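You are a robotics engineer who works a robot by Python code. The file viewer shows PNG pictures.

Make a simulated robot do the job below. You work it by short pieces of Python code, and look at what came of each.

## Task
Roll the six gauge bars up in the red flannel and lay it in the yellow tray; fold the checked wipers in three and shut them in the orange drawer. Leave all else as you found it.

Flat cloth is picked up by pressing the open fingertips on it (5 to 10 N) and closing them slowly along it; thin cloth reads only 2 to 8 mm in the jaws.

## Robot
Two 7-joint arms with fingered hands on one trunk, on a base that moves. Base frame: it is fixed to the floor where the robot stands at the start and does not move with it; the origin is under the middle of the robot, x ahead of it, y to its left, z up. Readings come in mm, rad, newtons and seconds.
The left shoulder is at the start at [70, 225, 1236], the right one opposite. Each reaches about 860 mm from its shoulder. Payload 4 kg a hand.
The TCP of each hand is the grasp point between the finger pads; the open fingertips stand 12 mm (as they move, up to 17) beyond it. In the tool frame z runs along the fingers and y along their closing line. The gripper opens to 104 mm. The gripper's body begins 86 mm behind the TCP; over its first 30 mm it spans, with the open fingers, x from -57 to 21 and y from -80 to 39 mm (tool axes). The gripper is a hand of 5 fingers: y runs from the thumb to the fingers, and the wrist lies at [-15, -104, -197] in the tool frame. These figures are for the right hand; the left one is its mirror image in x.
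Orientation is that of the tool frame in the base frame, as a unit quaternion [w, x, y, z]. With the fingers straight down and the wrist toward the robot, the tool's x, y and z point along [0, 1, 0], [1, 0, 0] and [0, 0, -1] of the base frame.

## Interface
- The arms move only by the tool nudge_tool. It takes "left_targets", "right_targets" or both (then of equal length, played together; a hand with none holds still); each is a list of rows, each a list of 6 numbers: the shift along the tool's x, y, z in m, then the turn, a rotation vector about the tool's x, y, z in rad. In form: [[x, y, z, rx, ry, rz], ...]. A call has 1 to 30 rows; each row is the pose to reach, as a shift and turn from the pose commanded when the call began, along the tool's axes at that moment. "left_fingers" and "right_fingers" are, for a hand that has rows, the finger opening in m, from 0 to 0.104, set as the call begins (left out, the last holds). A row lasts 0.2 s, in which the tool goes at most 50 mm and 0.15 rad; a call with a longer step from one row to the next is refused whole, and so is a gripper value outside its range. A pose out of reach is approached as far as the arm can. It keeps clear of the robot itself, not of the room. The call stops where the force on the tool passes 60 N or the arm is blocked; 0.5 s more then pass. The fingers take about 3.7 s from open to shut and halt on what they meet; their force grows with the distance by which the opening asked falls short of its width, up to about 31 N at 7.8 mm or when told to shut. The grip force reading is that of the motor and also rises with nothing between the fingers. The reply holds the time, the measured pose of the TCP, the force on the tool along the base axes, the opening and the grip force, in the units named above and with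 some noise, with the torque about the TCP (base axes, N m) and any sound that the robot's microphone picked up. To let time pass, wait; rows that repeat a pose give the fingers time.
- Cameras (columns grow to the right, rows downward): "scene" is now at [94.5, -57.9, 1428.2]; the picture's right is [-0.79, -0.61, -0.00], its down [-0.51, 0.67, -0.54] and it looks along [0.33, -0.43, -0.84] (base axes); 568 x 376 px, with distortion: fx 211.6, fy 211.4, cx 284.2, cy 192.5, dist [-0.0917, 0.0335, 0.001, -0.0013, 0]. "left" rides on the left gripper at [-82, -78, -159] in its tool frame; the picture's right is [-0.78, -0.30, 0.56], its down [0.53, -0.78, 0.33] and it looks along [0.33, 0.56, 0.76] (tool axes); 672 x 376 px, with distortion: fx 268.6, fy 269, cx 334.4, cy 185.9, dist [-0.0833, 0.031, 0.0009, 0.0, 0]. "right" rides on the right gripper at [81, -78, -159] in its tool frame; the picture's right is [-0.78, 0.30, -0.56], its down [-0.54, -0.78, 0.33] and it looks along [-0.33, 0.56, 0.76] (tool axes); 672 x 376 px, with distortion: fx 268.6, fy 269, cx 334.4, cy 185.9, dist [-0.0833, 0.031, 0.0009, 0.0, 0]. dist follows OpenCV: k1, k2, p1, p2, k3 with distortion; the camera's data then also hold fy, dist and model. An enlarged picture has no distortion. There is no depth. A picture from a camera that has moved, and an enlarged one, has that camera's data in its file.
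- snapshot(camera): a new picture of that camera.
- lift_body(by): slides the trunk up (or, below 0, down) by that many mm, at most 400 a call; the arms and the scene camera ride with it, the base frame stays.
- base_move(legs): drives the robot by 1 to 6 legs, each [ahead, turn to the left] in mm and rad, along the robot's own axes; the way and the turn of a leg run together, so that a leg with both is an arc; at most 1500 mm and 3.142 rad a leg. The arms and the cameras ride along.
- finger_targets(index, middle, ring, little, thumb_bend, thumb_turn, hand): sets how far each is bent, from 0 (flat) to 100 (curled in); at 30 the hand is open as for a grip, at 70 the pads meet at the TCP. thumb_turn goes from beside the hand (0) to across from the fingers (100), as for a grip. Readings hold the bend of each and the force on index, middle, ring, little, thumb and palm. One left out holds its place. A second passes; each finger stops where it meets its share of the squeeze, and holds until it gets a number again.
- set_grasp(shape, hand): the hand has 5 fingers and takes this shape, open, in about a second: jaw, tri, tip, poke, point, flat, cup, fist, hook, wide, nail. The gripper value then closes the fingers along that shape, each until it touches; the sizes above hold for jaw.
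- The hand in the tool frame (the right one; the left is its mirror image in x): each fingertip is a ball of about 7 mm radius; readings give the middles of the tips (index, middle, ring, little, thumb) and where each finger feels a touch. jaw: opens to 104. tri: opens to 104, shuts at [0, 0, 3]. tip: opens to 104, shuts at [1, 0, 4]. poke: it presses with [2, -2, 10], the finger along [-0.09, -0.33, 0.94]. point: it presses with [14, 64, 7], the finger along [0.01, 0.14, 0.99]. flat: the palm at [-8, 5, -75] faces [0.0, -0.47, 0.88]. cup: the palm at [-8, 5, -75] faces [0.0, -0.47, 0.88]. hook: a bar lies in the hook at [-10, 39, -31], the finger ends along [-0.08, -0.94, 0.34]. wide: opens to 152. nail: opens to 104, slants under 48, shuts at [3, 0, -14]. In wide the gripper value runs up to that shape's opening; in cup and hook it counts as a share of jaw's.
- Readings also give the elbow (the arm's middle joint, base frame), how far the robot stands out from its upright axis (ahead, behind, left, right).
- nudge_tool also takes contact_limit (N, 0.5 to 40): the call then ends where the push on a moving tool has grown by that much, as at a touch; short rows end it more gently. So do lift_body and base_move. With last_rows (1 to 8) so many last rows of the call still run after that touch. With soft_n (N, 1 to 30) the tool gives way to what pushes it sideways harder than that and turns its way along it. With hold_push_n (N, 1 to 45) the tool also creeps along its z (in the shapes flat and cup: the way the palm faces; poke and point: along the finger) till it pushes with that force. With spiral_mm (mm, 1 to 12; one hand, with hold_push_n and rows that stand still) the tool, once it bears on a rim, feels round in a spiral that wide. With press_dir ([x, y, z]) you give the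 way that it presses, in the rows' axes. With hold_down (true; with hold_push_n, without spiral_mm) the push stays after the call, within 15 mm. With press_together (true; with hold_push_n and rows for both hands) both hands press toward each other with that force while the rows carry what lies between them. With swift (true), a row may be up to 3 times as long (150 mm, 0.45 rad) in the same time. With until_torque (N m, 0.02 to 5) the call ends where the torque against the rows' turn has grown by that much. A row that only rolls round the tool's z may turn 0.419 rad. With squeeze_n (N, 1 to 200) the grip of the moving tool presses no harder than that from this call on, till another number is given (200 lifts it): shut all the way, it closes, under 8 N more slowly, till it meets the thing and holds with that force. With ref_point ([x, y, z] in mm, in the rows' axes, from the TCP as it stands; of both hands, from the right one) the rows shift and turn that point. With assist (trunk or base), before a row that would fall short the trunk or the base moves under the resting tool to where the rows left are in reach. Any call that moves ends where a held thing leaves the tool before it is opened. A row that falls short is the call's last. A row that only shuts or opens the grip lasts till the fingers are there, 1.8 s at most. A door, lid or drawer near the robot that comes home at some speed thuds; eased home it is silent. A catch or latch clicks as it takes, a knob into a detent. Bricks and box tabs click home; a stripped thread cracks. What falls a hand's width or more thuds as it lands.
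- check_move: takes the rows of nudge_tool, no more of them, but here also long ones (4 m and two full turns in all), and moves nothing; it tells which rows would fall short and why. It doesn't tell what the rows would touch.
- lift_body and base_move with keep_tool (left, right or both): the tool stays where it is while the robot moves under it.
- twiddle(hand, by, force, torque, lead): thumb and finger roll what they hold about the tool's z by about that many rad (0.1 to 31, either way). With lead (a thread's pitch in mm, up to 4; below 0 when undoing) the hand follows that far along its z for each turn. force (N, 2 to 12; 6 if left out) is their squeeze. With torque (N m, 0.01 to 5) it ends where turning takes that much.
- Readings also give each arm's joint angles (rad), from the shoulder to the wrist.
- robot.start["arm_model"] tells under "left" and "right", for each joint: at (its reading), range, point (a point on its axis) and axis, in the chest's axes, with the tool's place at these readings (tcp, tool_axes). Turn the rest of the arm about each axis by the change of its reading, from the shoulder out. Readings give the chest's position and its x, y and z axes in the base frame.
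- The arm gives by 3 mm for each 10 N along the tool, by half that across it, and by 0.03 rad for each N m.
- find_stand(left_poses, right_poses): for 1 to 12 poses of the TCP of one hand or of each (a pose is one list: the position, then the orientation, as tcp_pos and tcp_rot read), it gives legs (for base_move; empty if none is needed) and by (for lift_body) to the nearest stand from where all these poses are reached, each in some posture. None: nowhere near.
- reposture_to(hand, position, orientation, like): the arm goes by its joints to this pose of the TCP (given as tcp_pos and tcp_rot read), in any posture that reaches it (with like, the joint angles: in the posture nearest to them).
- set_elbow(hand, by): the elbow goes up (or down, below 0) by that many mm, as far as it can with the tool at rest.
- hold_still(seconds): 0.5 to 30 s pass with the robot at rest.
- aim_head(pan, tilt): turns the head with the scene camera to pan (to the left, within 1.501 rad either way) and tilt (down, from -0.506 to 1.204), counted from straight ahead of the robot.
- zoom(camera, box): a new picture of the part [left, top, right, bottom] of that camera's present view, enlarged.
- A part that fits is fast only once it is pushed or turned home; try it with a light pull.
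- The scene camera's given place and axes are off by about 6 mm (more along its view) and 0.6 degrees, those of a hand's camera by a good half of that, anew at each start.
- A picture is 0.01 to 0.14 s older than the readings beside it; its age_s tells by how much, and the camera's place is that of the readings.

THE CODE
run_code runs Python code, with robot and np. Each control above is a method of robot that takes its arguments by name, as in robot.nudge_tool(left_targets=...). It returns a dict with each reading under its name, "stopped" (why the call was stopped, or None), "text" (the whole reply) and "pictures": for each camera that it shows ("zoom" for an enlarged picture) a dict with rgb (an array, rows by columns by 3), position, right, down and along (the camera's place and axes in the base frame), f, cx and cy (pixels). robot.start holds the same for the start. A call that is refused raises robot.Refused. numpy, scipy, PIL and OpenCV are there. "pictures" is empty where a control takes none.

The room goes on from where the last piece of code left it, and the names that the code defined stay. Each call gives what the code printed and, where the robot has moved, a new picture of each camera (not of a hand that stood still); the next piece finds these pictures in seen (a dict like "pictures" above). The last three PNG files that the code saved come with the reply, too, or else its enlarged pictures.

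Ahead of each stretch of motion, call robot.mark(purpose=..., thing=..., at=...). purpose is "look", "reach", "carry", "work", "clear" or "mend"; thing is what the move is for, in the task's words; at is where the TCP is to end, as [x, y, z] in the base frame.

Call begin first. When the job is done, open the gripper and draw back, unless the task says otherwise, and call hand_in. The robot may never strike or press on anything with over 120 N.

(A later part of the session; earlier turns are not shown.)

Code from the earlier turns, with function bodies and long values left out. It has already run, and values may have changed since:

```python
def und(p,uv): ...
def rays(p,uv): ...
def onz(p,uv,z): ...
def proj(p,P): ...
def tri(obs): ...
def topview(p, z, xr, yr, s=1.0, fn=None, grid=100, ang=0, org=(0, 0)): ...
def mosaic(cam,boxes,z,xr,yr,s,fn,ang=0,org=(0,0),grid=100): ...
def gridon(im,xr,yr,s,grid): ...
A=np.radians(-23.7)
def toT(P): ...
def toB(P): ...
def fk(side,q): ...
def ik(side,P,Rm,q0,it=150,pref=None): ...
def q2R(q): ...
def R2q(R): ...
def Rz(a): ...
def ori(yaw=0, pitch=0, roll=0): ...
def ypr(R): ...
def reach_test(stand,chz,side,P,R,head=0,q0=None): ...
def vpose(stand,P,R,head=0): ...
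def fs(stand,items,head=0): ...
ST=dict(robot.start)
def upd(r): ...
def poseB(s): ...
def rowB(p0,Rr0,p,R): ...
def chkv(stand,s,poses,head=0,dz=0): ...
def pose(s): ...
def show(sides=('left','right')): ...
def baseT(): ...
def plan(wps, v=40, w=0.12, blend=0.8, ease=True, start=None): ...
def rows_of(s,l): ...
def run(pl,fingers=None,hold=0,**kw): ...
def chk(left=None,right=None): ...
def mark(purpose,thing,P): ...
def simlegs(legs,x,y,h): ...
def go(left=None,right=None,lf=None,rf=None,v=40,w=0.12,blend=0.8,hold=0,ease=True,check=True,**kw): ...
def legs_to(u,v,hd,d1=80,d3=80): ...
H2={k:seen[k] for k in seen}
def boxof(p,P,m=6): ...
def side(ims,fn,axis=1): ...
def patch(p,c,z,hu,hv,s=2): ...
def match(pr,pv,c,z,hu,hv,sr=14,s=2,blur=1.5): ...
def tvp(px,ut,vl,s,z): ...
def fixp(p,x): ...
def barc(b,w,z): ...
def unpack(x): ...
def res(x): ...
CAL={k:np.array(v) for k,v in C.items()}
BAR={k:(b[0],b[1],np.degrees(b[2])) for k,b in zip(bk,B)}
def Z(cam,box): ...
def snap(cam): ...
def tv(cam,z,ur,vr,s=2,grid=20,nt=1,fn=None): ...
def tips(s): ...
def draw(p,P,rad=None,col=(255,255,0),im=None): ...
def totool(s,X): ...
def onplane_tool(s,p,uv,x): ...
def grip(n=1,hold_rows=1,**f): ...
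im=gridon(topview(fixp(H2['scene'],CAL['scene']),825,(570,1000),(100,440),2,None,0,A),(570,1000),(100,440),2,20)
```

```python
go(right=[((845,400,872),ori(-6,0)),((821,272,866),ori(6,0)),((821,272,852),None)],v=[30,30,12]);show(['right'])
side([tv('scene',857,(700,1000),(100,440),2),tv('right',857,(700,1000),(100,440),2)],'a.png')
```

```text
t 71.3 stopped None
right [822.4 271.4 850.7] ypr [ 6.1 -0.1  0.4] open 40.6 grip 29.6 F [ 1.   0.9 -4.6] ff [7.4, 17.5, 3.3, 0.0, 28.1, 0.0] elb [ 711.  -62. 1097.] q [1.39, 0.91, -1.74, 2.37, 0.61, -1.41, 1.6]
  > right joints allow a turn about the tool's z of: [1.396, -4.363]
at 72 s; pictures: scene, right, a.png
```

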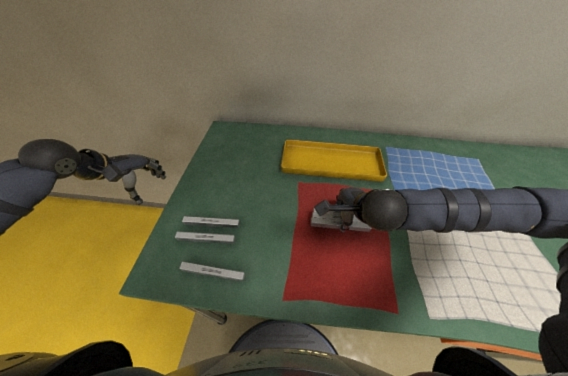

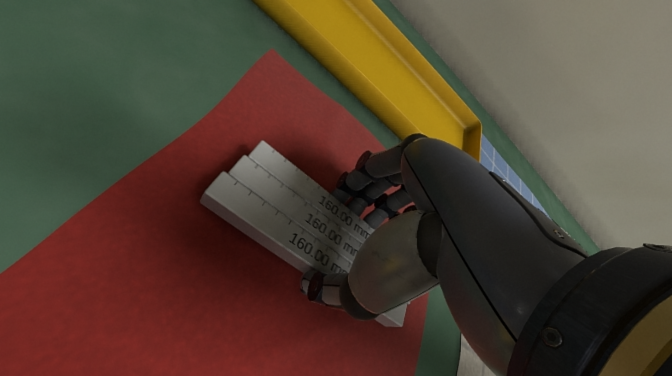

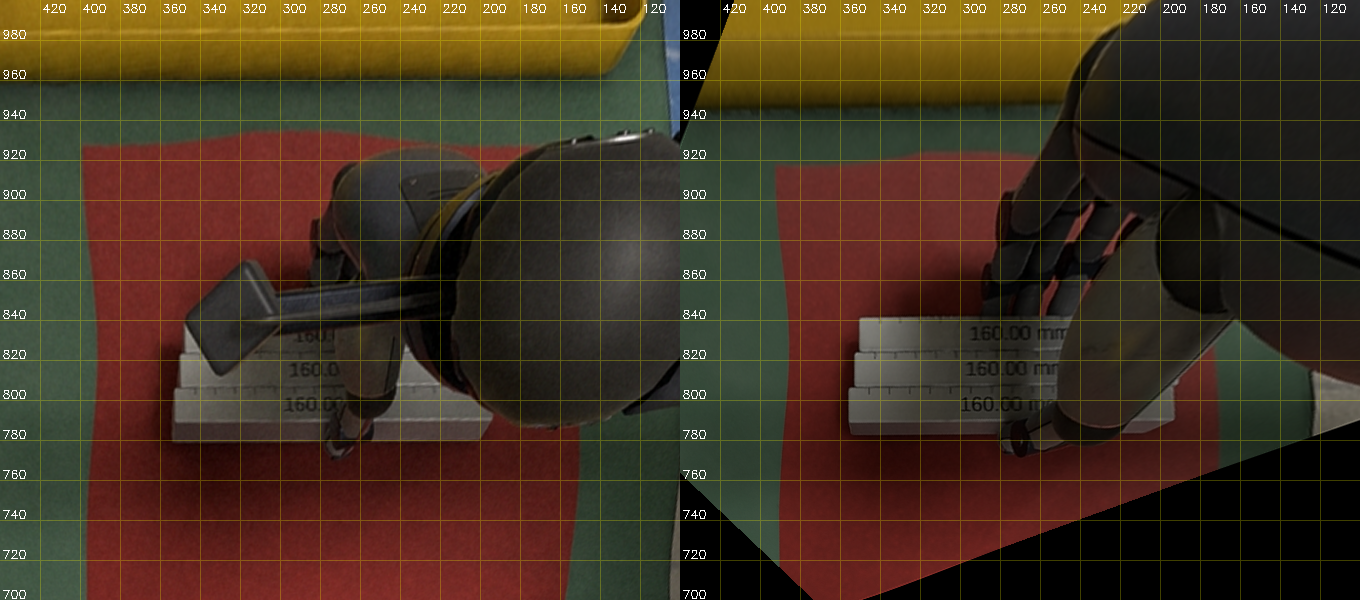

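```python
go(right=[((823,270.5,843),ori(6,0)),((823,270.5,830),None)],v=[8,3],contact_limit=9);show(['right']);zc=pose('right')[0][2]
if ST['stopped']:
    mark('clear','three gauge bars',(840,60,930))
    grip(right=58);show(['right'])
    go(right=[((823,270.5,885),None),((860,90,920),ori(12,0))],v=[20,45]);show(['right'])
    tv('scene',843,(700,1000),(100,440),3,fn='a.png')
```

```text
t 75.7 stopped None
right [822.9 271.1 834.1] ypr [ 6.   0.3 -0.1] open 40.2 grip 30.1 F [-1.6 -0.7  4.9] ff [7.6, 18.2, 3.0, 0.0, 29.9, 0.1] elb [ 711.  -60. 1087.] q [1.35, 0.9, -1.76, 2.34, 0.55, -1.4, 1.61]
  > right joints allow a turn about the tool's z of: [1.396, -4.363]
at 76 s; pictures: scene, right
```

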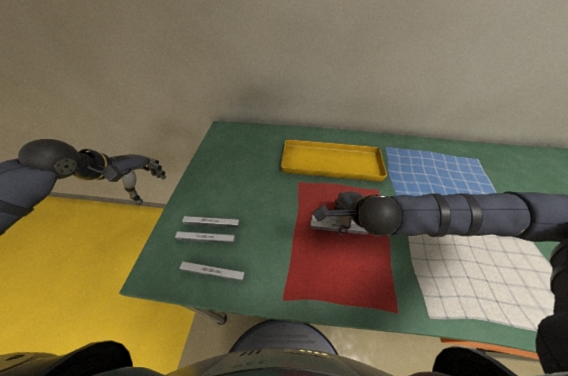

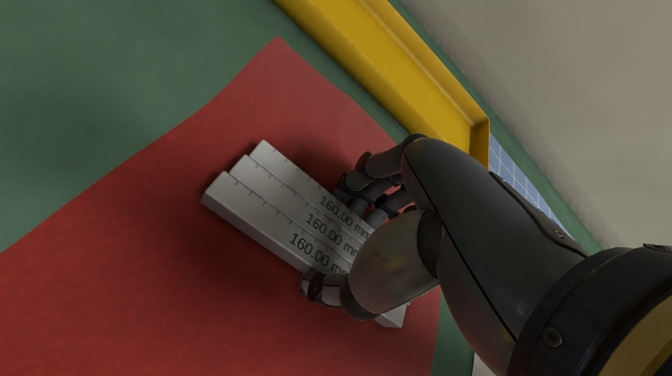

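```python
mark('clear','three gauge bars',(860,90,920))
go(right=[((823,271,838),None)],rf=58,hold=3,check=False);show(['right'])
go(right=[((823,271,885),None),((860,90,920),ori(12,0))],v=[20,45]);show(['right'])
tv('scene',843,(700,1000),(100,440),3,fn='a.png');
```

```text
t 77.3 stopped None
right [823.  270.5 835.7] ypr [ 6.  -0.1 -0.2] open 59.3 grip 0.1 F [-0.6  0.3  0.9] ff [0.0, 0.0, 0.1, 0.0, 0.0, 0.0] elb [ 711.  -60. 1089.] q [1.35, 0.9, -1.76, 2.34, 0.57, -1.4, 1.6]
  > right joints allow a turn about the tool's z of: [1.396, -4.363]
t 79.4 stopped None
right [859.6  89.9 920.4] ypr [12.1  0.3  0. ] open 58.9 grip 0.1 F [-0.1 -0.8 -0.6] ff [0.1, 0.1, 0.0, 0.0, 0.0, 0.0] elb [ 538. -164. 1138.] q [1.52, 1.54, -1.61, 2.26, 1.08, -1.0, 0.77]
  > right joints allow a turn about the tool's z of: [2.094, -3.665]
at 79 s; pictures: scene, right, a.png
```

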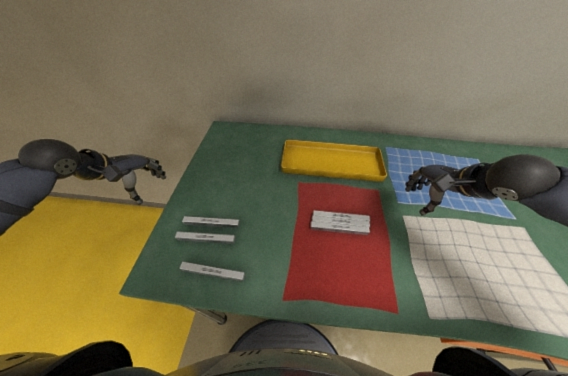

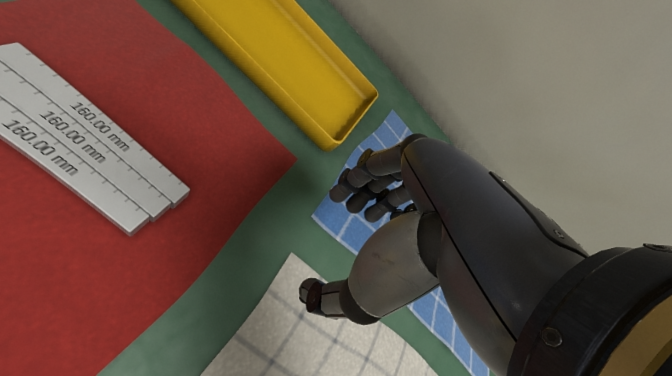

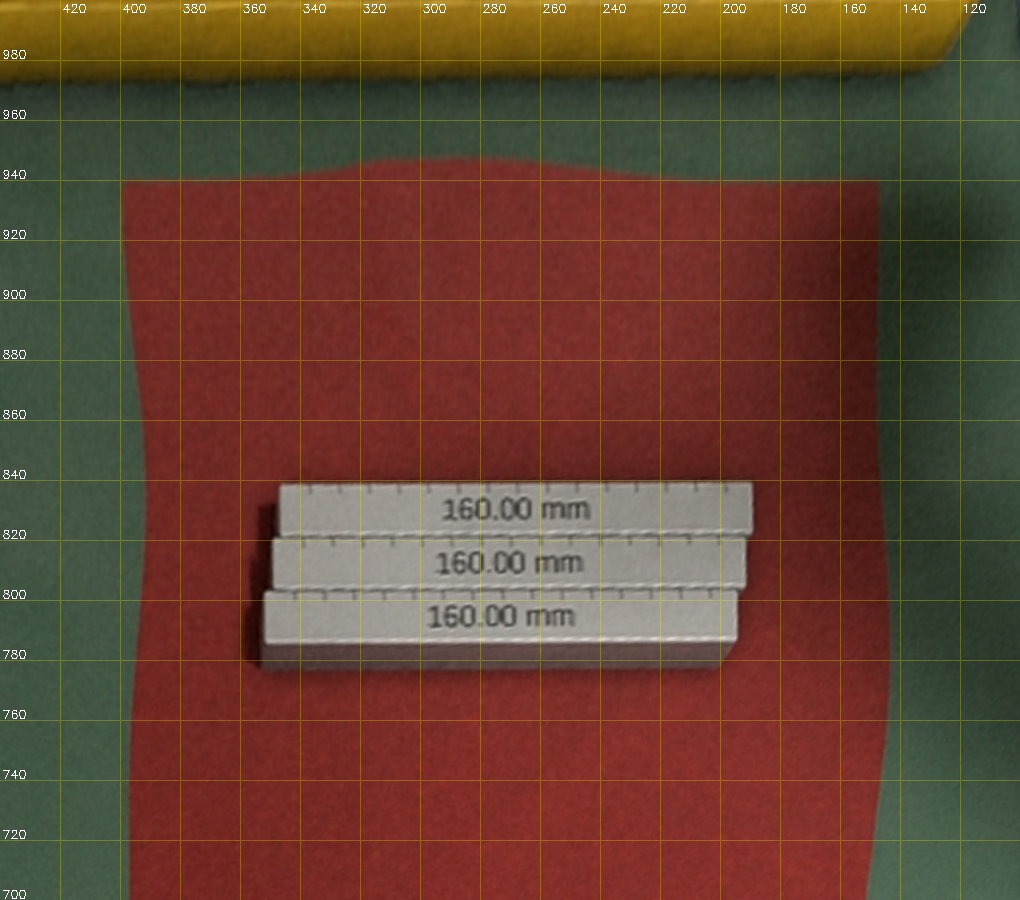

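```python
mark('reach','nearest gauge bar',(643,582,838))
r=upd(robot.base_move(legs=[[-95.0,-0.17]]));print(baseT())
r=upd(robot.lift_body(by=95));show()
au,av,ay=BAR['a']
go(left=[((690,640,930),ori(-8,2)),((au+4,av+2,890),ori(ay-6,2)),((au+4,av+2,872),None)],lf=28,v=[45,35,20]);show(['left'])
side([tv('scene',840,(590,830),(480,740),2.5),tv('left',840,(590,830),(480,740),2.5)],'a.png');print(tips('left'))
```

```text
(array([ 280.32,  370.74, 1139.9 ]), np.float64(-2.8650511770779907))
t 82.8 stopped None
left [791.3 726.  993.7] ypr [-19.3   0.1  -0. ] open 78.4 grip 0.0 F [ 1.1  0.8 -0.9] ff [0.0, 0.1, 0.1, 0.0, 0.0, 0.1] elb [ 419.  904. 1142.] q [0.24, 1.27, -0.18, 1.98, 1.22, -1.11, 0.18]
right [ 711.1    8.7 1014.3] ypr [ 2.5  0.3 -0. ] open 58.9 grip 0.1 F [ 0.4  0.4 -0.4] ff [0.0, 0.0, 0.1, 0.0, 0.0, 0.0] elb [ 352. -187. 1233.] q [1.58, 1.54, -1.67, 2.26, 1.08, -1.0, 0.77]
Traceback (most recent call last):
  File "code41", line 6, in <module>
    go(left=[((690,640,930),ori(-8,2)),((au+4,av+2,890),ori(ay-6,2)),((au+4,av+2,872),None)],lf=28,v=[45,35,20]);show(['left'])
    ~~^^^^^^^^^^^^^^^^^^^^^^^^^^^^^^^^^^^^^^^^^^^^^^^^^^^^^^^^^^^^^^^^^^^^^^^^^^^^^^^^^^^^^^^^^^^^^^^^^^^^^^^^^^
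  File "code13", line 11, in go
    if 'fall short' in t: raise RuntimeError('NOT MOVED: '+t)
                          ^^^^^^^^^^^^^^^^^^^^^^^^^^^^^^^^^^^
RuntimeError: NOT MOVED: left hand would fall short: row 6 (row 6: joint 4 at its end (1 is at the shoulder); short by 10.0 mm and 0.0 rad; another posture of the arm reaches the last pose; with assist the robot looks for a place from which the rows are in reach)
left fingertips at the last pose, as now bent (base frame): [[859.0, 246.0, 871.0], [868.0, 261.0, 871.0], [876.0, 275.0, 875.0], [885.0, 288.0, 890.0], [781.0, 301.0, 868.0]]
at 83 s; pictures: scene, right, left
```

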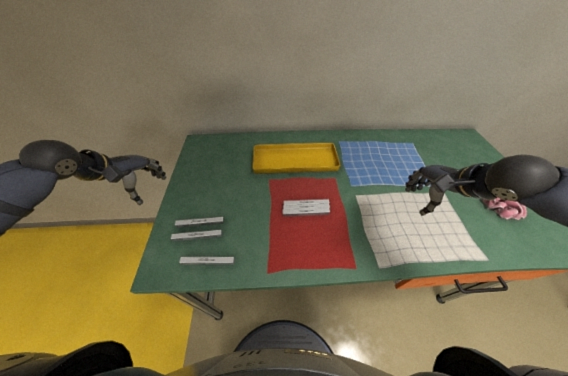

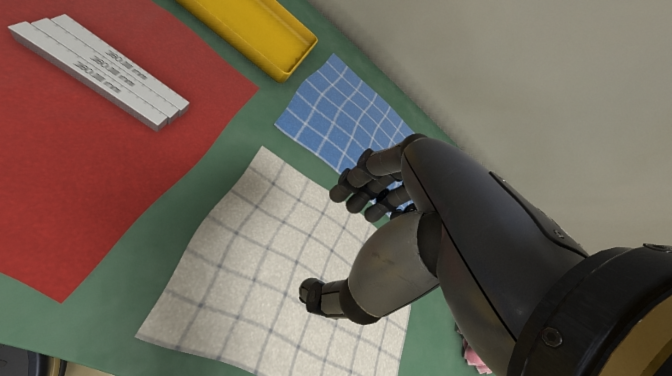

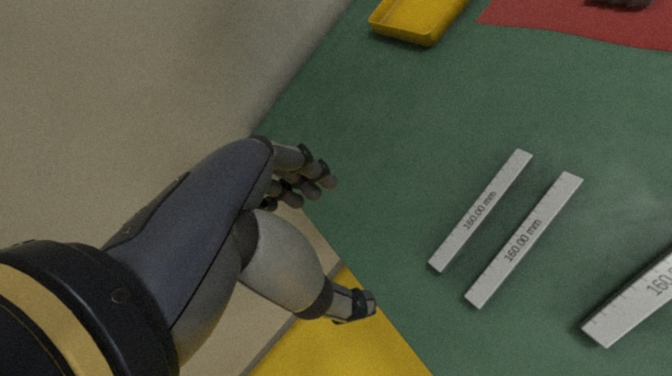

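```python
go(left=[((730,640,895),ori(-10,2)),((au+6,av+2,868),ori(ay-6,1))],lf=28,v=[45,30]);show(['left'])
side([tv('scene',840,(590,830),(480,740),2.5),tv('left',840,(590,830),(480,740),2.5)],'a.png');print(tips('left'))
```

```text
t 84.8 stopped None
left [643.4 582.9 869.1] ypr [-7.6  1.  -0. ] open 28.9 grip 0.0 F [ 0.1  0.  -1.6] ff [0.0, 0.1, 0.0, 0.0, 0.0, 0.0] elb [ 348.  856. 1036.] q [-0.22, 0.94, -0.39, 2.48, 0.22, -1.26, 0.86]
  > left joints allow a turn about the tool's z of: [4.887, -1.396]
[[662.69 573.71 866.47]
 [666.03 591.02 865.87]
 [668.95 605.87 870.08]
 [672.38 622.47 881.78]
 [621.9  585.54 865.61]]
at 85 s; pictures: scene, left, a.png
```

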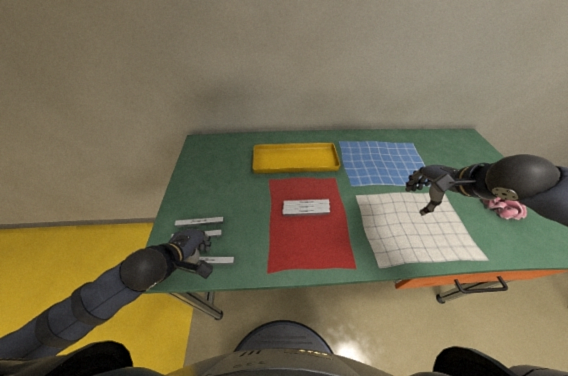

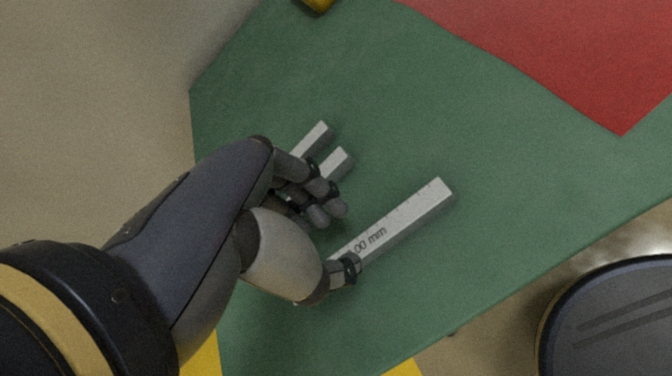

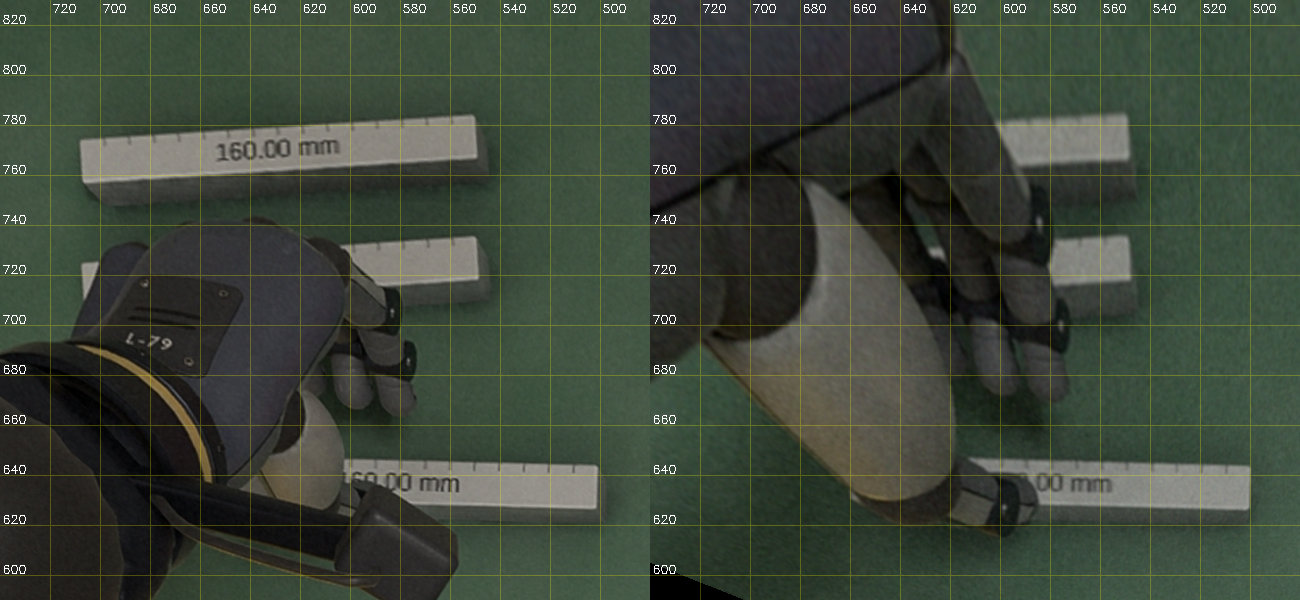

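```python
go(left=[((641.5,580,858),ori(-7.6,1)),((641.5,580,837),None)],v=15,contact_limit=6);show(['left'])
if not ST['stopped']:
    grip(left=0,squeeze_n=20);show(['left'])
    if 6<ST['left_opening']<20:
        mark('carry','gauge bar to the pair of bars',(814,631,837))
        go(left=[((650,581,872),None),((813,631,876),ori(-4,1)),((813,631,864),None)],v=[20,35,15]);show(['left'])
        zz=840+pose('left')[0][2]-837
        side([tv('left',zz,(690,890),(500,760),2.5),tv('left',840,(690,890),(500,760),2.5)],'a.png')
```

```text
t 86.5 stopped None
left [642.  580.  837.1] ypr [-7.6  1.  -0. ] open 28.9 grip 0.1 F [0.6 1.  0. ] ff [0.0, 0.0, 0.0, 0.0, 0.0, 0.1] elb [ 337.  847. 1025.] q [-0.26, 0.9, -0.43, 2.4, 0.14, -1.18, 0.86]
  > left joints allow a turn about the tool's z of: [4.887, -1.571]
t 88.2 stopped None
left [642.2 579.9 836.9] ypr [-7.6  1.  -0. ] open 11.7 grip 20.2 F [0.7 1.3 0.1] ff [10.1, 5.2, 2.6, 0.0, 17.8, 0.0] elb [ 337.  847. 1025.] q [-0.26, 0.9, -0.43, 2.4, 0.14, -1.18, 0.86]
  > left joints allow a turn about the tool's z of: [4.887, -1.571]
t 90.3 stopped None
left [812.3 631.5 863.9] ypr [-3.9  1.1 -0.1] open 10.9 grip 19.7 F [ 1.2  0.3 -1.6] ff [10.8, 5.7, 2.1, 0.0, 18.5, 0.1] elb [ 448.  820. 1012.] q [0.25, 0.81, -0.42, 1.95, 0.5, -1.2, 0.59]
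  > left joints allow a turn about the tool's z of: [3.491, -1.745]
at 90 s; pictures: scene, left, a.png
```

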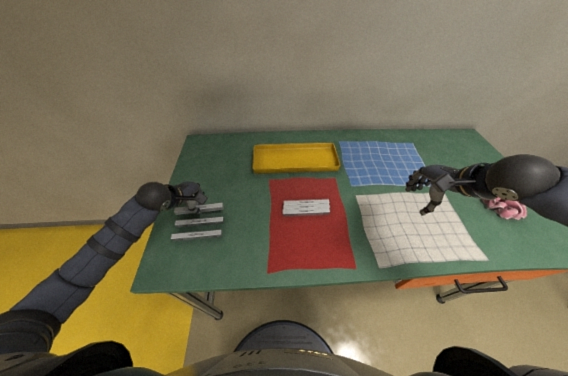

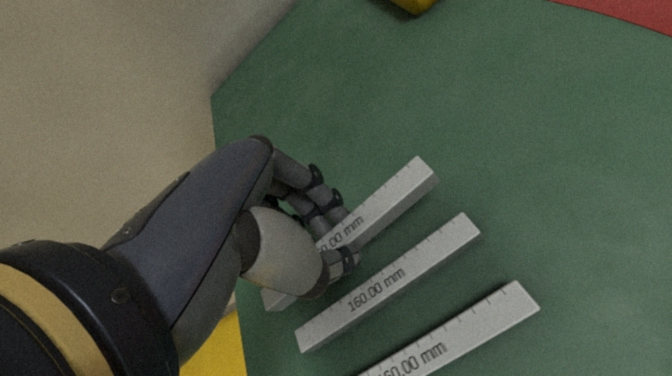

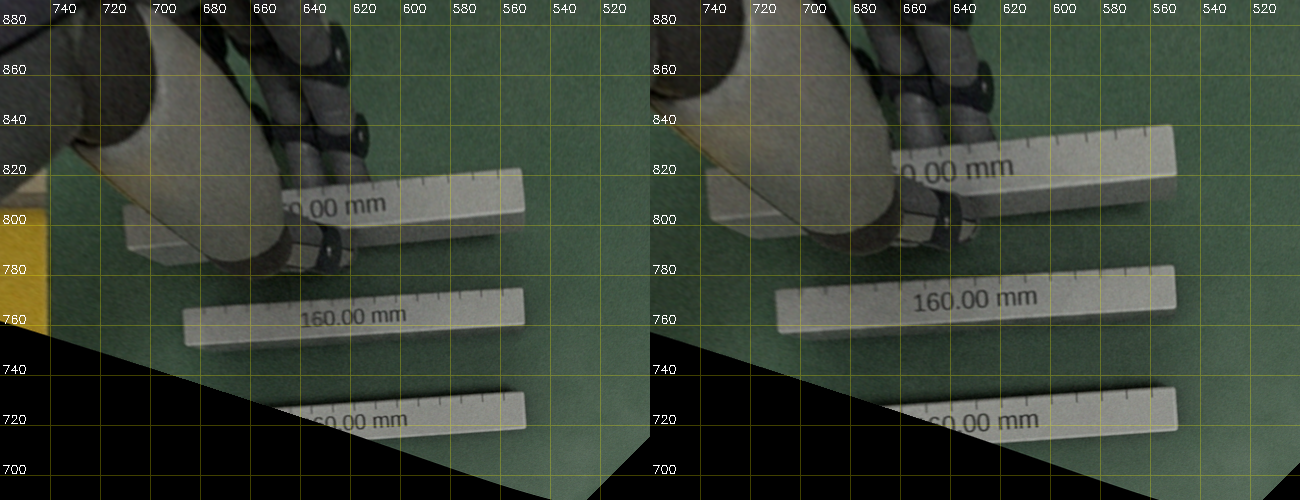

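```python
go(left=[((814.5,632,848),ori(-5.5,1)),((814.5,632,830),None)],v=[12,4],contact_limit=6);show(['left'])
if pose('left')[0][2]<840:
    grip(left=21)
    mark('reach','three gauge bars',(770,629,836))
    go(left=[((814.5,632,866),None),((770,629,872),ori(-1,0))],v=20)
    r=upd(robot.set_grasp(shape='wide',hand='left'));show(['left'])
    side([tv('scene',840,(690,890),(500,760),2.5),tv('left',840,(690,890),(500,760),2.5)],'a.png')
```

```text
t 92.7 stopped stopped in row 8 (left hand): the force on the tool changed by as much as was asked; the commanded pose now lies on the row's line, as far along as the tool got
left [815.8 632.4 836.9] ypr [-5.5  1.4  0.3] open 11.3 grip 20.1 F [ 0.8  0.1 -0.5] ff [11.4, 5.9, 2.5, 0.0, 19.2, 0.0] elb [ 443.  816. 1006.] q [0.23, 0.79, -0.44, 1.89, 0.48, -1.11, 0.55]
  > left joints allow a turn about the tool's z of: [3.491, -2.094]
  > stopped in row 8 (left hand): the force on the tool changed by as much as was asked; the commanded pose now lies on the row's line, as far along as the tool got
t 96.2 stopped None
left [770.3 629.  872. ] ypr [-1.   0.4  0.2] open 148.6 grip 0.1 F [ 0.9 -0.1 -0.6] ff [0.0, 0.0, 0.1, 0.0, 0.0, 0.0] elb [ 422.  832. 1015.] q [0.14, 0.85, -0.38, 2.11, 0.44, -1.28, 0.7]
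at 96 s; pictures: scene, left, a.png
```

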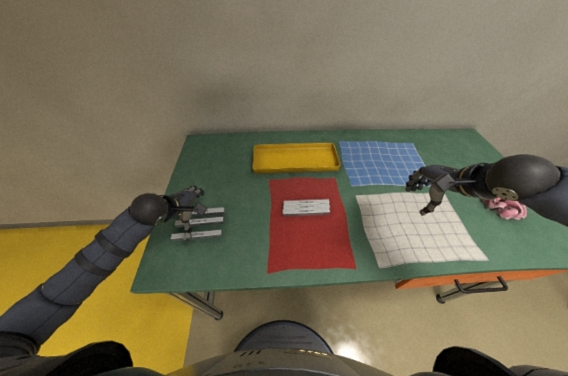

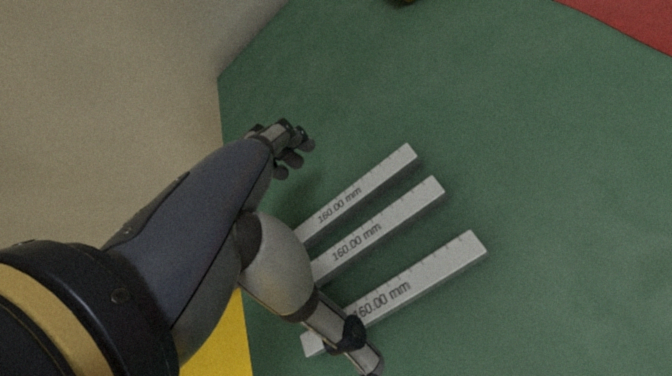

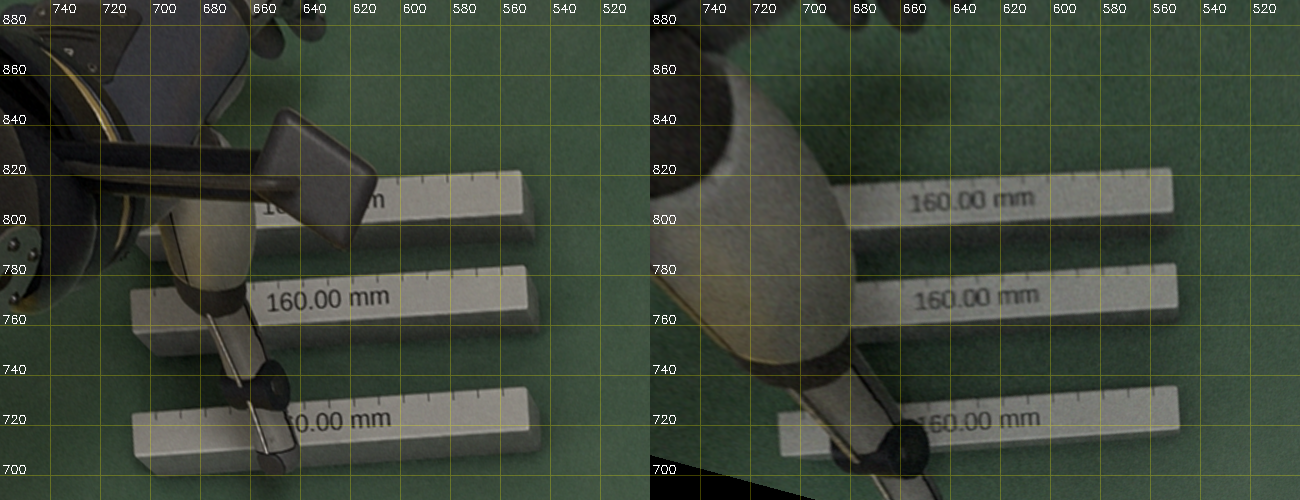

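```python
go(left=[((770.5,630,846),ori(-1.5,0)),((770.5,630,835.5),None)],lf=122,v=[8,6],contact_limit=6);show(['left'])
if not ST['stopped']:
    grip(n=5,left=0,squeeze_n=30);show(['left']);print(tips('left'))
    side([tv('left',840,(690,890),(500,760),2.5)],'a.png')
```

```text
t 98.1 stopped None
left [770.4 630.  835.8] ypr [-1.6 -0.1 -0.2] open 119.7 grip 0.1 F [ 1.2 -0.3 -0.4] ff [0.0, 0.0, 0.0, 0.0, 0.0, 0.0] elb [ 414.  826. 1007.] q [0.1, 0.82, -0.4, 2.03, 0.41, -1.18, 0.68]
  > left joints allow a turn about the tool's z of: [3.665, -1.745]
t 104.2 stopped None
left [770.6 630.2 834.2] ypr [-1.6 -0.3 -0.2] open 41.0 grip 30.2 F [ 1.1  0.  -4.6] ff [14.4, 12.2, 3.7, 0.0, 30.3, 0.1] elb [ 413.  826. 1007.] q [0.1, 0.82, -0.4, 2.03, 0.41, -1.18, 0.68]
  > left joints allow a turn about the tool's z of: [3.665, -1.745]
[[802.18 623.17 830.07]
 [801.47 640.11 831.71]
 [802.14 656.6  833.34]
 [812.72 671.15 845.43]
 [739.28 630.96 831.15]]
at 105 s; pictures: scene, left, a.png
```

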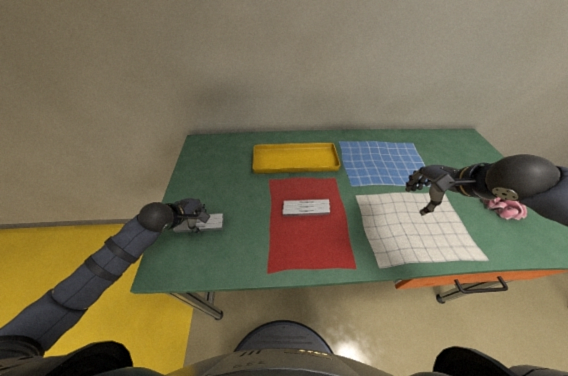

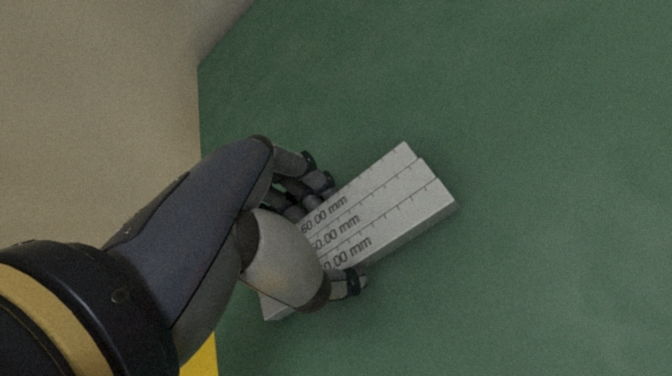

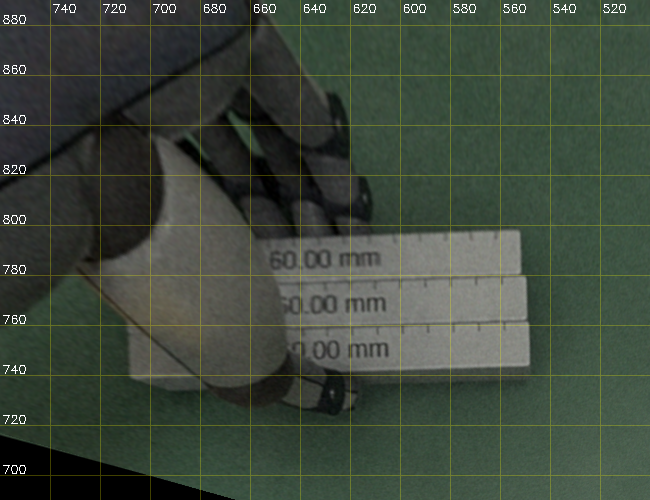

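```python
mark('carry','three gauge bars onto the first three',(818,271,852))
go(left=[((772,628,868),None),((800,450,888),ori(-3,0)),((818,271,885),ori(-3.5,-0.3)),((818,271,868),None)],v=[12,30,30,10]);show(['left'])
zz=840+pose('left')[0][2]-834.2
side([tv('left',zz,(740,900),(150,390),2.5),tv('left',841,(740,900),(150,390),2.5)],'a.png')
side([tv('scene',zz,(740,900),(150,390),2.5),tv('scene',841,(740,900),(150,390),2.5)],'b.png')
```

```text
t 108.8 stopped None
left [818.2 271.  866.6] ypr [-3.3 -0.2  0.3] open 40.6 grip 30.0 F [ 0.5  0.6 -4.6] ff [14.4, 11.9, 3.6, 0.0, 29.8, 0.0] elb [582. 562. 991.] q [0.71, -0.0, -1.03, 1.5, 0.06, -1.54, 1.02]
  > left joints allow a turn about the tool's z of: [2.443, -0.524]
at 110 s; pictures: scene, left, a.png, b.png
```

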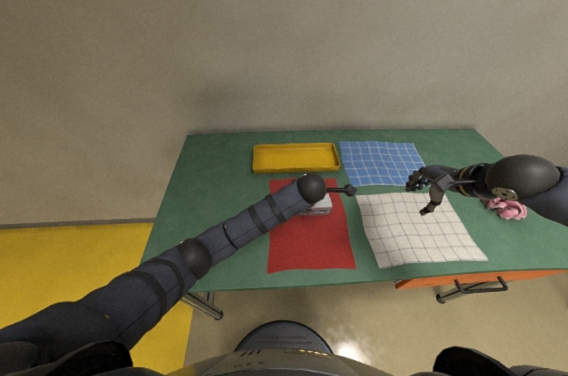

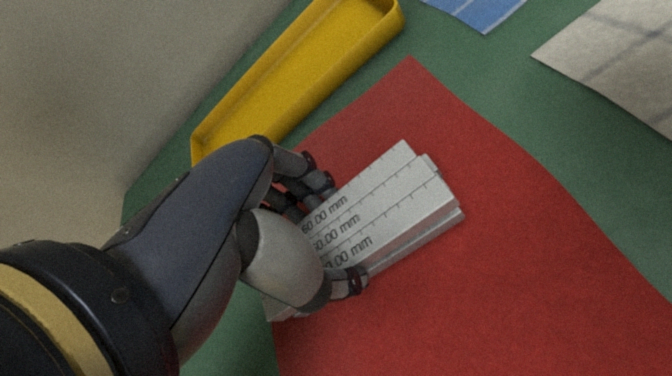

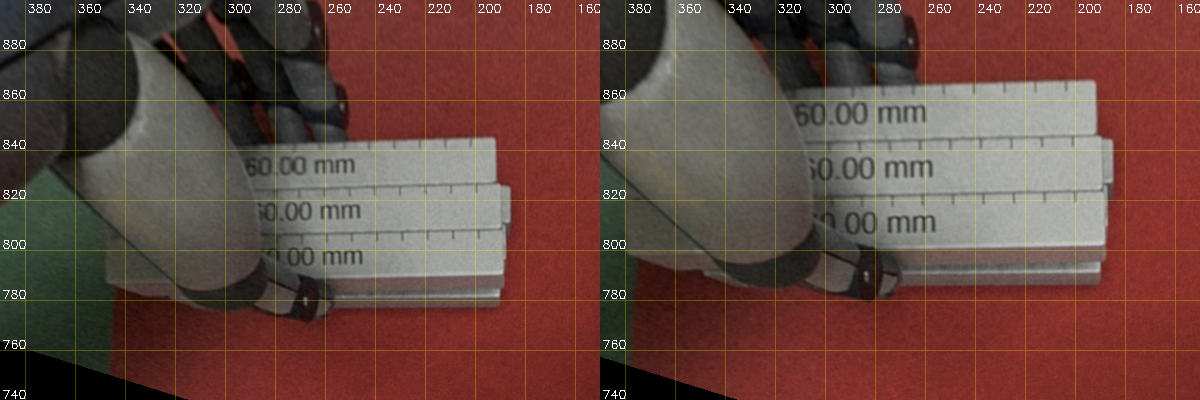

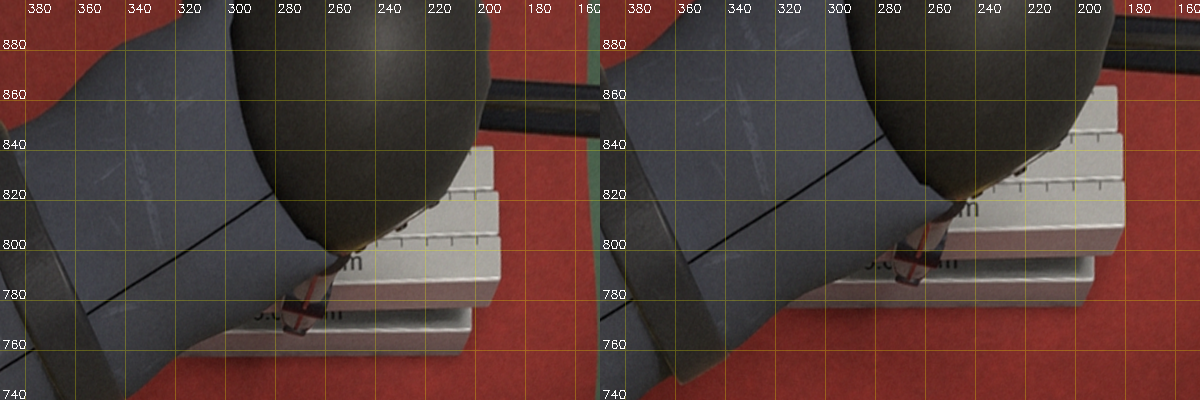

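```python
go(left=[((819,271.5,858),ori(-4.3,-0.3)),((819,271.5,846),None)],v=[6,3],contact_limit=7);show(['left'])
if ST['left_force'][2]>-2.5:
    mark('clear','stack of six gauge bars',(880,380,900))
    grip(left=58);show(['left'])
    go(left=[((819,271.5,895),None),((850,400,915),ori(-15,0))],v=[15,40]);show(['left'])
    tv('scene',858,(700,1000),(100,440),3,fn='a.png')
```

```text
t 114.0 stopped None
left [819.9 270.6 850.5] ypr [-4.6 -0.1  0.1] open 40.6 grip 29.7 F [ 2.4 -0.6  3.6] ff [13.8, 13.3, 4.1, 0.1, 30.0, 0.0] elb [578. 565. 987.] q [0.69, 0.0, -1.03, 1.48, 0.05, -1.48, 1.01]
  > left joints allow a turn about the tool's z of: [2.269, -0.524]
t 115.5 stopped None
left [818.8 270.8 848.2] ypr [-4.6 -0.3  0. ] open 60.1 grip 0.0 F [ 2.2 -0.7 -0.4] ff [0.0, 0.0, 0.0, 0.1, 0.1, 0.0] elb [577. 566. 986.] q [0.69, 0.0, -1.04, 1.48, 0.05, -1.48, 1.01]
  > left joints allow a turn about the tool's z of: [2.269, -0.524]
t 117.6 stopped None
left [849.7 400.5 914.2] ypr [-14.9  -0.   -0.1] open 58.1 grip 0.1 F [ 0.4 -1.1 -0.5] ff [0.0, 0.0, 0.0, 0.0, 0.1, 0.0] elb [ 583.  681. 1008.] q [0.72, 0.35, -0.84, 1.77, 0.38, -1.46, 0.68]
  > left joints allow a turn about the tool's z of: [2.967, -1.047]
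at 118 s; pictures: scene, left, a.png
```

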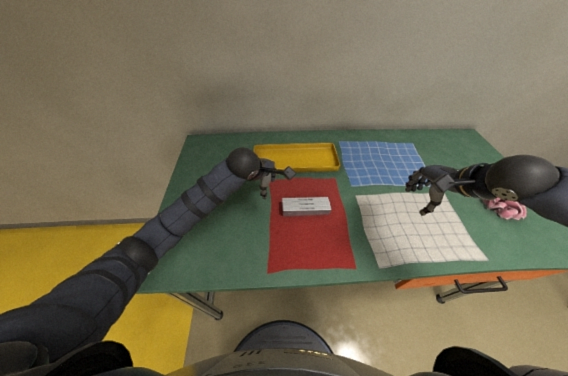

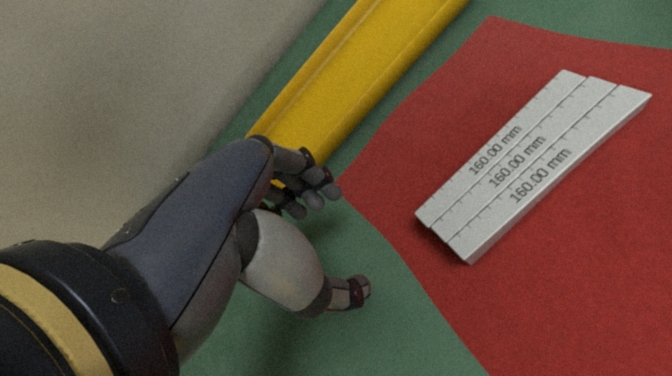

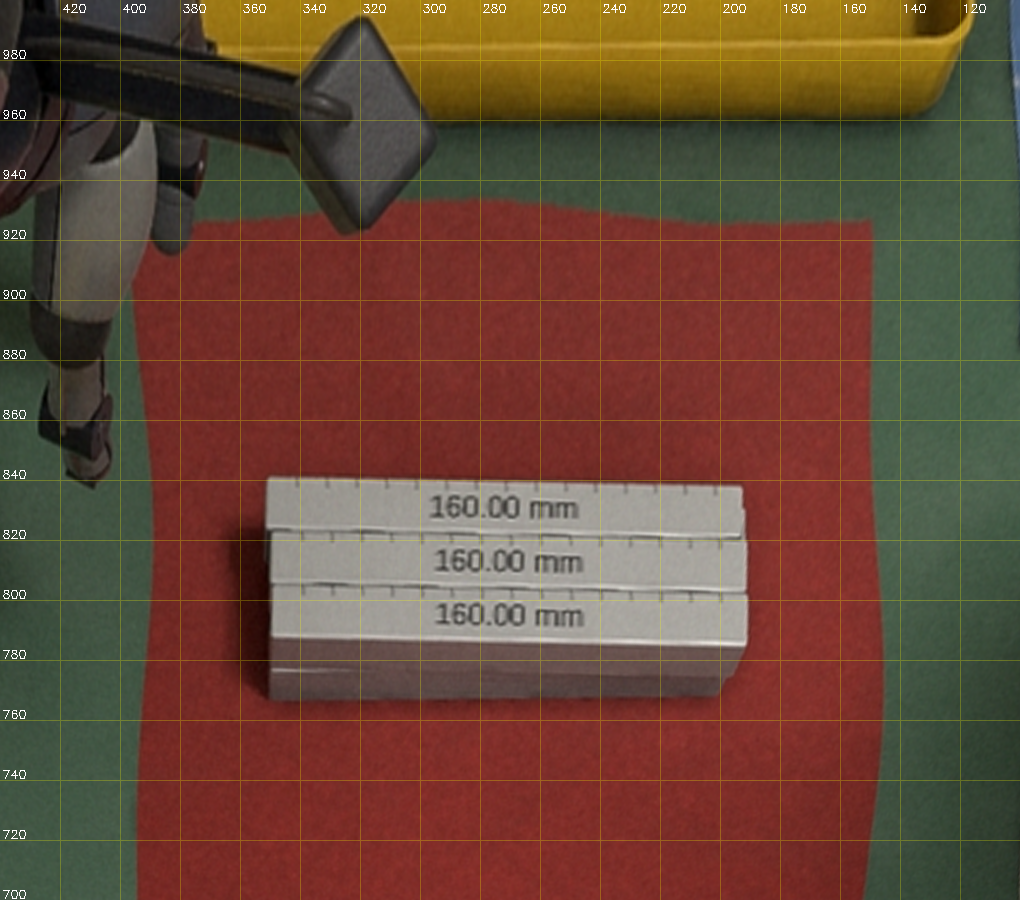

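```python
mark('reach','far end of the red flannel',(930,366,838))
go(left=[((915,375,885),ori(-13,1.5)),((930,366,852),ori(-13,1.5))],right=[((900,140,915),ori(13,1.5)),((930,176,852),ori(13,1.5))],lf=34,rf=34,v=[45,20]);show()
print(tips('left'),tips('right'))
side([tv('left',825,(840,1020),(260,460),3),tv('right',825,(840,1020),(80,280),3)],'a.png')
```

```text
t 120.4 stopped None
left [929.5 365.5 851.7] ypr [-13.2   1.3  -0.3] open 34.3 grip 0.1 F [ 1.4  0.1 -0.1] ff [0.0, 0.0, 0.0, 0.0, 0.0, 0.0] elb [ 605.  620. 1014.] q [0.79, 0.17, -0.88, 1.28, 0.31, -1.17, 0.63]
right [929.5 177.1 852.4] ypr [13.   1.5  0.2] open 33.9 grip 0.1 F [-0.5  0.8 -0.7] ff [0.0, 0.1, 0.1, 0.0, 0.0, 0.0] elb [ 600.  -45. 1157.] q [1.3, 0.61, -1.74, 1.36, 0.9, -0.68, 0.83]
  > left joints allow a turn about the tool's z of: [1.396, -1.222]
  > right joints allow a turn about the tool's z of: [1.92, -0.175]
[[951.4  354.01 848.46]
 [955.56 371.32 848.19]
 [959.54 386.52 851.83]
 [964.48 401.86 864.49]
 [905.92 371.74 848.75]] [[951.7  188.54 848.87]
 [955.12 171.89 849.19]
 [959.64 156.91 851.56]
 [964.86 142.05 864.55]
 [905.2  171.66 848.34]]
at 120 s; pictures: scene, right, left, a.png
```

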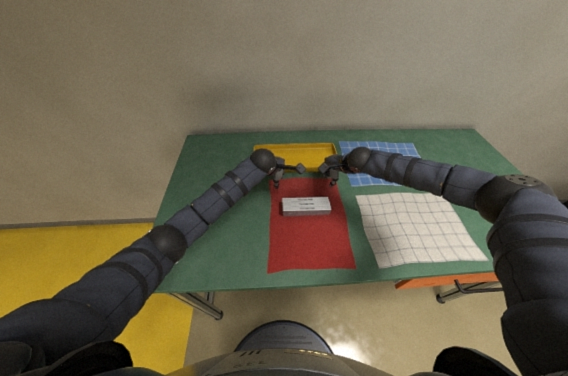

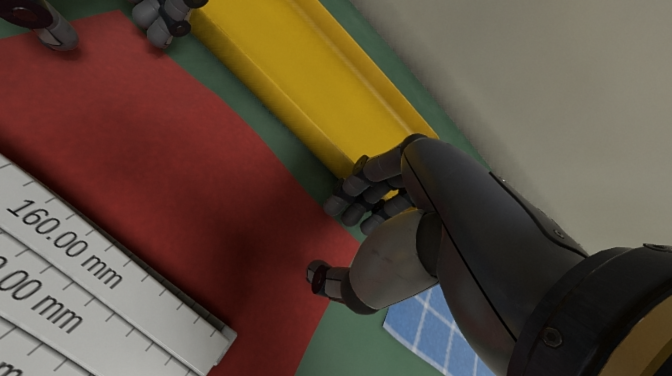

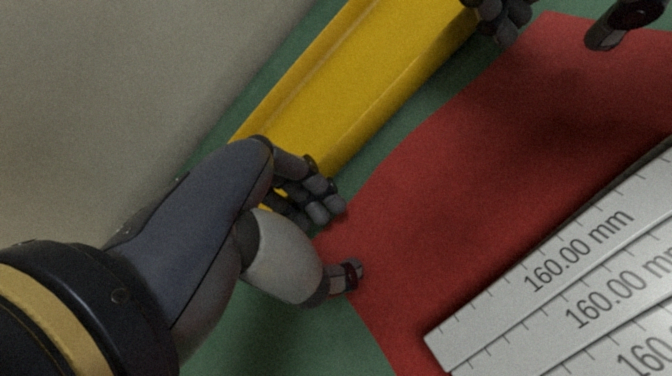

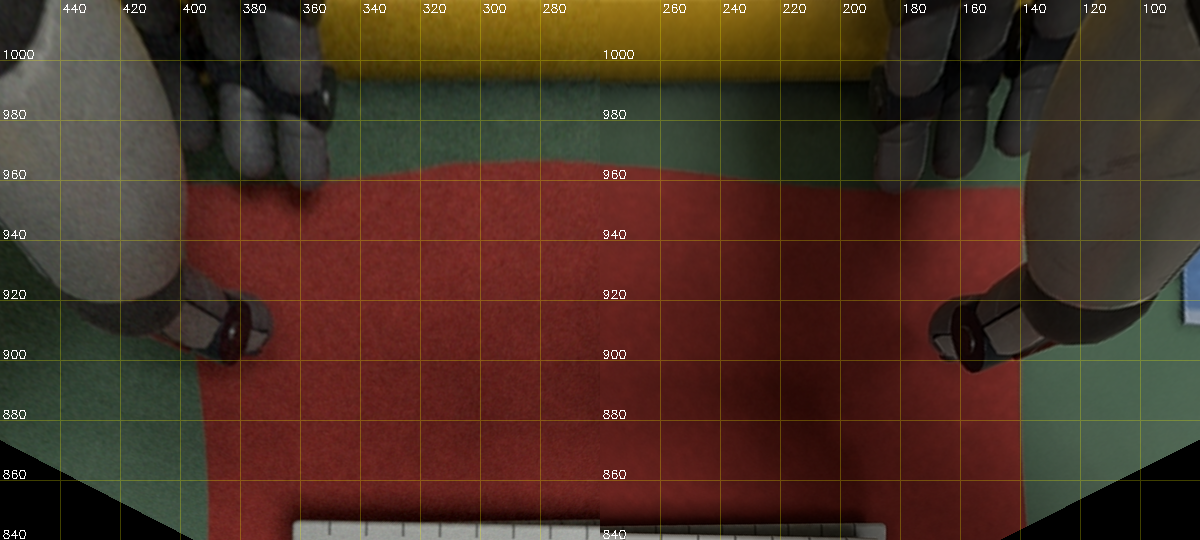

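```python
go(left=[((928.5,366,838),None)],right=[((927.5,176.5,838),None)],v=10)
mark('work','far end of the red flannel',(912,368,834))
grip(n=8,left=34,right=34,hold_push_n=6);show();print(tips('left'),tips('right'))
```

```text
t 123.1 stopped None
left [928.9 366.1 833.3] ypr [-13.3   1.3  -0.3] open 33.1 grip 0.1 F [1.9 0.9 5.9] ff [0.0, 0.1, 0.1, 0.1, 1.2, 0.1] elb [ 600.  617. 1009.] q [0.77, 0.16, -0.88, 1.24, 0.29, -1.12, 0.62]
right [927.8 176.3 832.8] ypr [13.   1.5  0.2] open 32.8 grip 0.2 F [-0.5  0.2  7.1] ff [0.0, 0.1, 0.1, 0.1, 2.8, 0.0] elb [ 599.  -39. 1146.] q [1.26, 0.6, -1.73, 1.32, 0.88, -0.64, 0.83]
  > left joints allow a turn about the tool's z of: [1.396, -1.222]
  > right joints allow a turn about the tool's z of: [1.92, -0.175]
[[950.77 354.56 830.06]
 [954.98 371.86 829.79]
 [959.   387.05 833.43]
 [963.99 402.38 846.09]
 [905.83 372.19 829.36]] [[950.   187.69 829.27]
 [953.42 171.03 829.59]
 [957.94 156.05 831.96]
 [963.16 141.2  844.95]
 [903.5  170.81 828.74]]
at 123 s; pictures: scene, right, left
```

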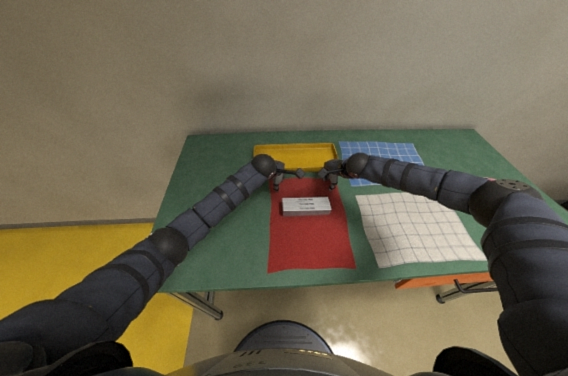

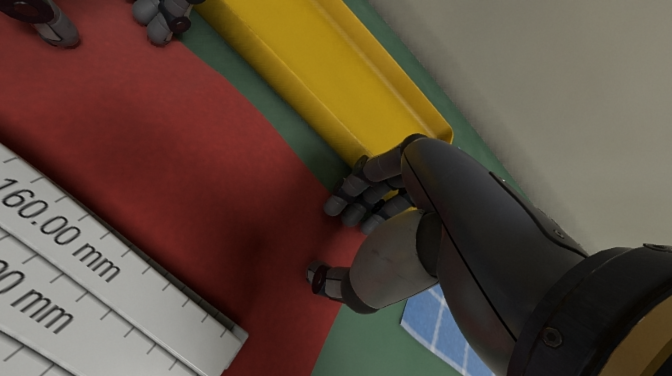

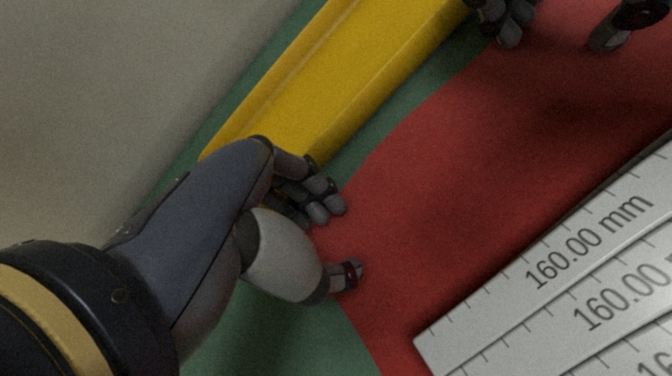

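```python
print(ST['text'])
a=Z('right',[20,0,220,80]);b=Z('left',[450,0,650,80])
```

```text
time: 123.1
left_tcp_pos: [997.7, -38.1, 833.3]
left_tcp_rot: [0.011, 0.895, 0.446, 0.003]
left_force: [2.1, 0.1, 5.9]
left_mean force: [1.78, 0.01, 3.5]
left_wrist_torque: [0.16, 0.37, -0.01]
left_opening: 33.1
left_grasp_force: 0.1
left_shape: wide
left_bend: [57.0, 57.0, 57.0, 57.0, 58.0, 100.0]
left_finger forces: [0.0, 0.1, 0.1, 0.1, 1.2, 0.1]
left_fingertips: [[-6.2, 23.9, 3.8], [11.6, 24.0, 4.0], [27.3, 24.5, 0.3], [43.3, 26.1, -12.4], [0.6, -23.9, 3.4]]
left_touch: [-, -, -, -, [-3.5, -27.7, 12.0]]
left_joint angles: [0.773, 0.161, -0.881, 1.241, 0.293, -1.117, 0.625]
left_elbow: [798.0, 324.0, 1009.0]
right_tcp_pos: [920.4, -211.5, 832.8]
right_tcp_rot: [0.009, 0.77, 0.638, 0.01]
right_force: [-0.4, 0.4, 7.1]
right_mean force: [0.02, 1.03, 3.72]
right_wrist_torque: [-0.13, 0.27, -0.26]
right_opening: 32.8
right_grasp_force: 0.2
right_shape: wide
right_bend: [57.0, 57.0, 57.0, 57.0, 58.0, 100.0]
right_finger forces: [0.0, 0.1, 0.1, 0.1, 2.8, 0.0]
right_fingertips: [[6.1, 24.1, 4.2], [-10.9, 23.7, 3.8], [-26.5, 24.8, 1.4], [-42.1, 26.9, -11.6], [0.1, -25.0, 3.4]]
right_touch: [-, -, -, -, [3.1, -29.6, 12.2]]
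right_joint angles: [1.262, 0.595, -1.731, 1.318, 0.876, -0.644, 0.834]
right_elbow: [533.0, -277.0, 1146.0]
left joints allow a turn about the tool's z of: [1.396, -1.222]
right joints allow a turn about the tool's z of: [1.92, -0.175]
trunk travel left (down, up): [-730.0, 210.0]
robot x, y, heading: [405.4, 223.9, -0.466]
stands out: [720.0, 270.0, 340.0, 470.0]
chest position: [403.6, 227.9, 1235.3]
chest axes: [[0.8944, -0.4473, 0.0014], [0.4473, 0.8944, -0.0001], [-0.0012, 0.0007, 1.0]]
head pan, tilt: [0.002, 0.902]
at 123 s; pictures: 372_zoom.png, 373_zoom.png
```

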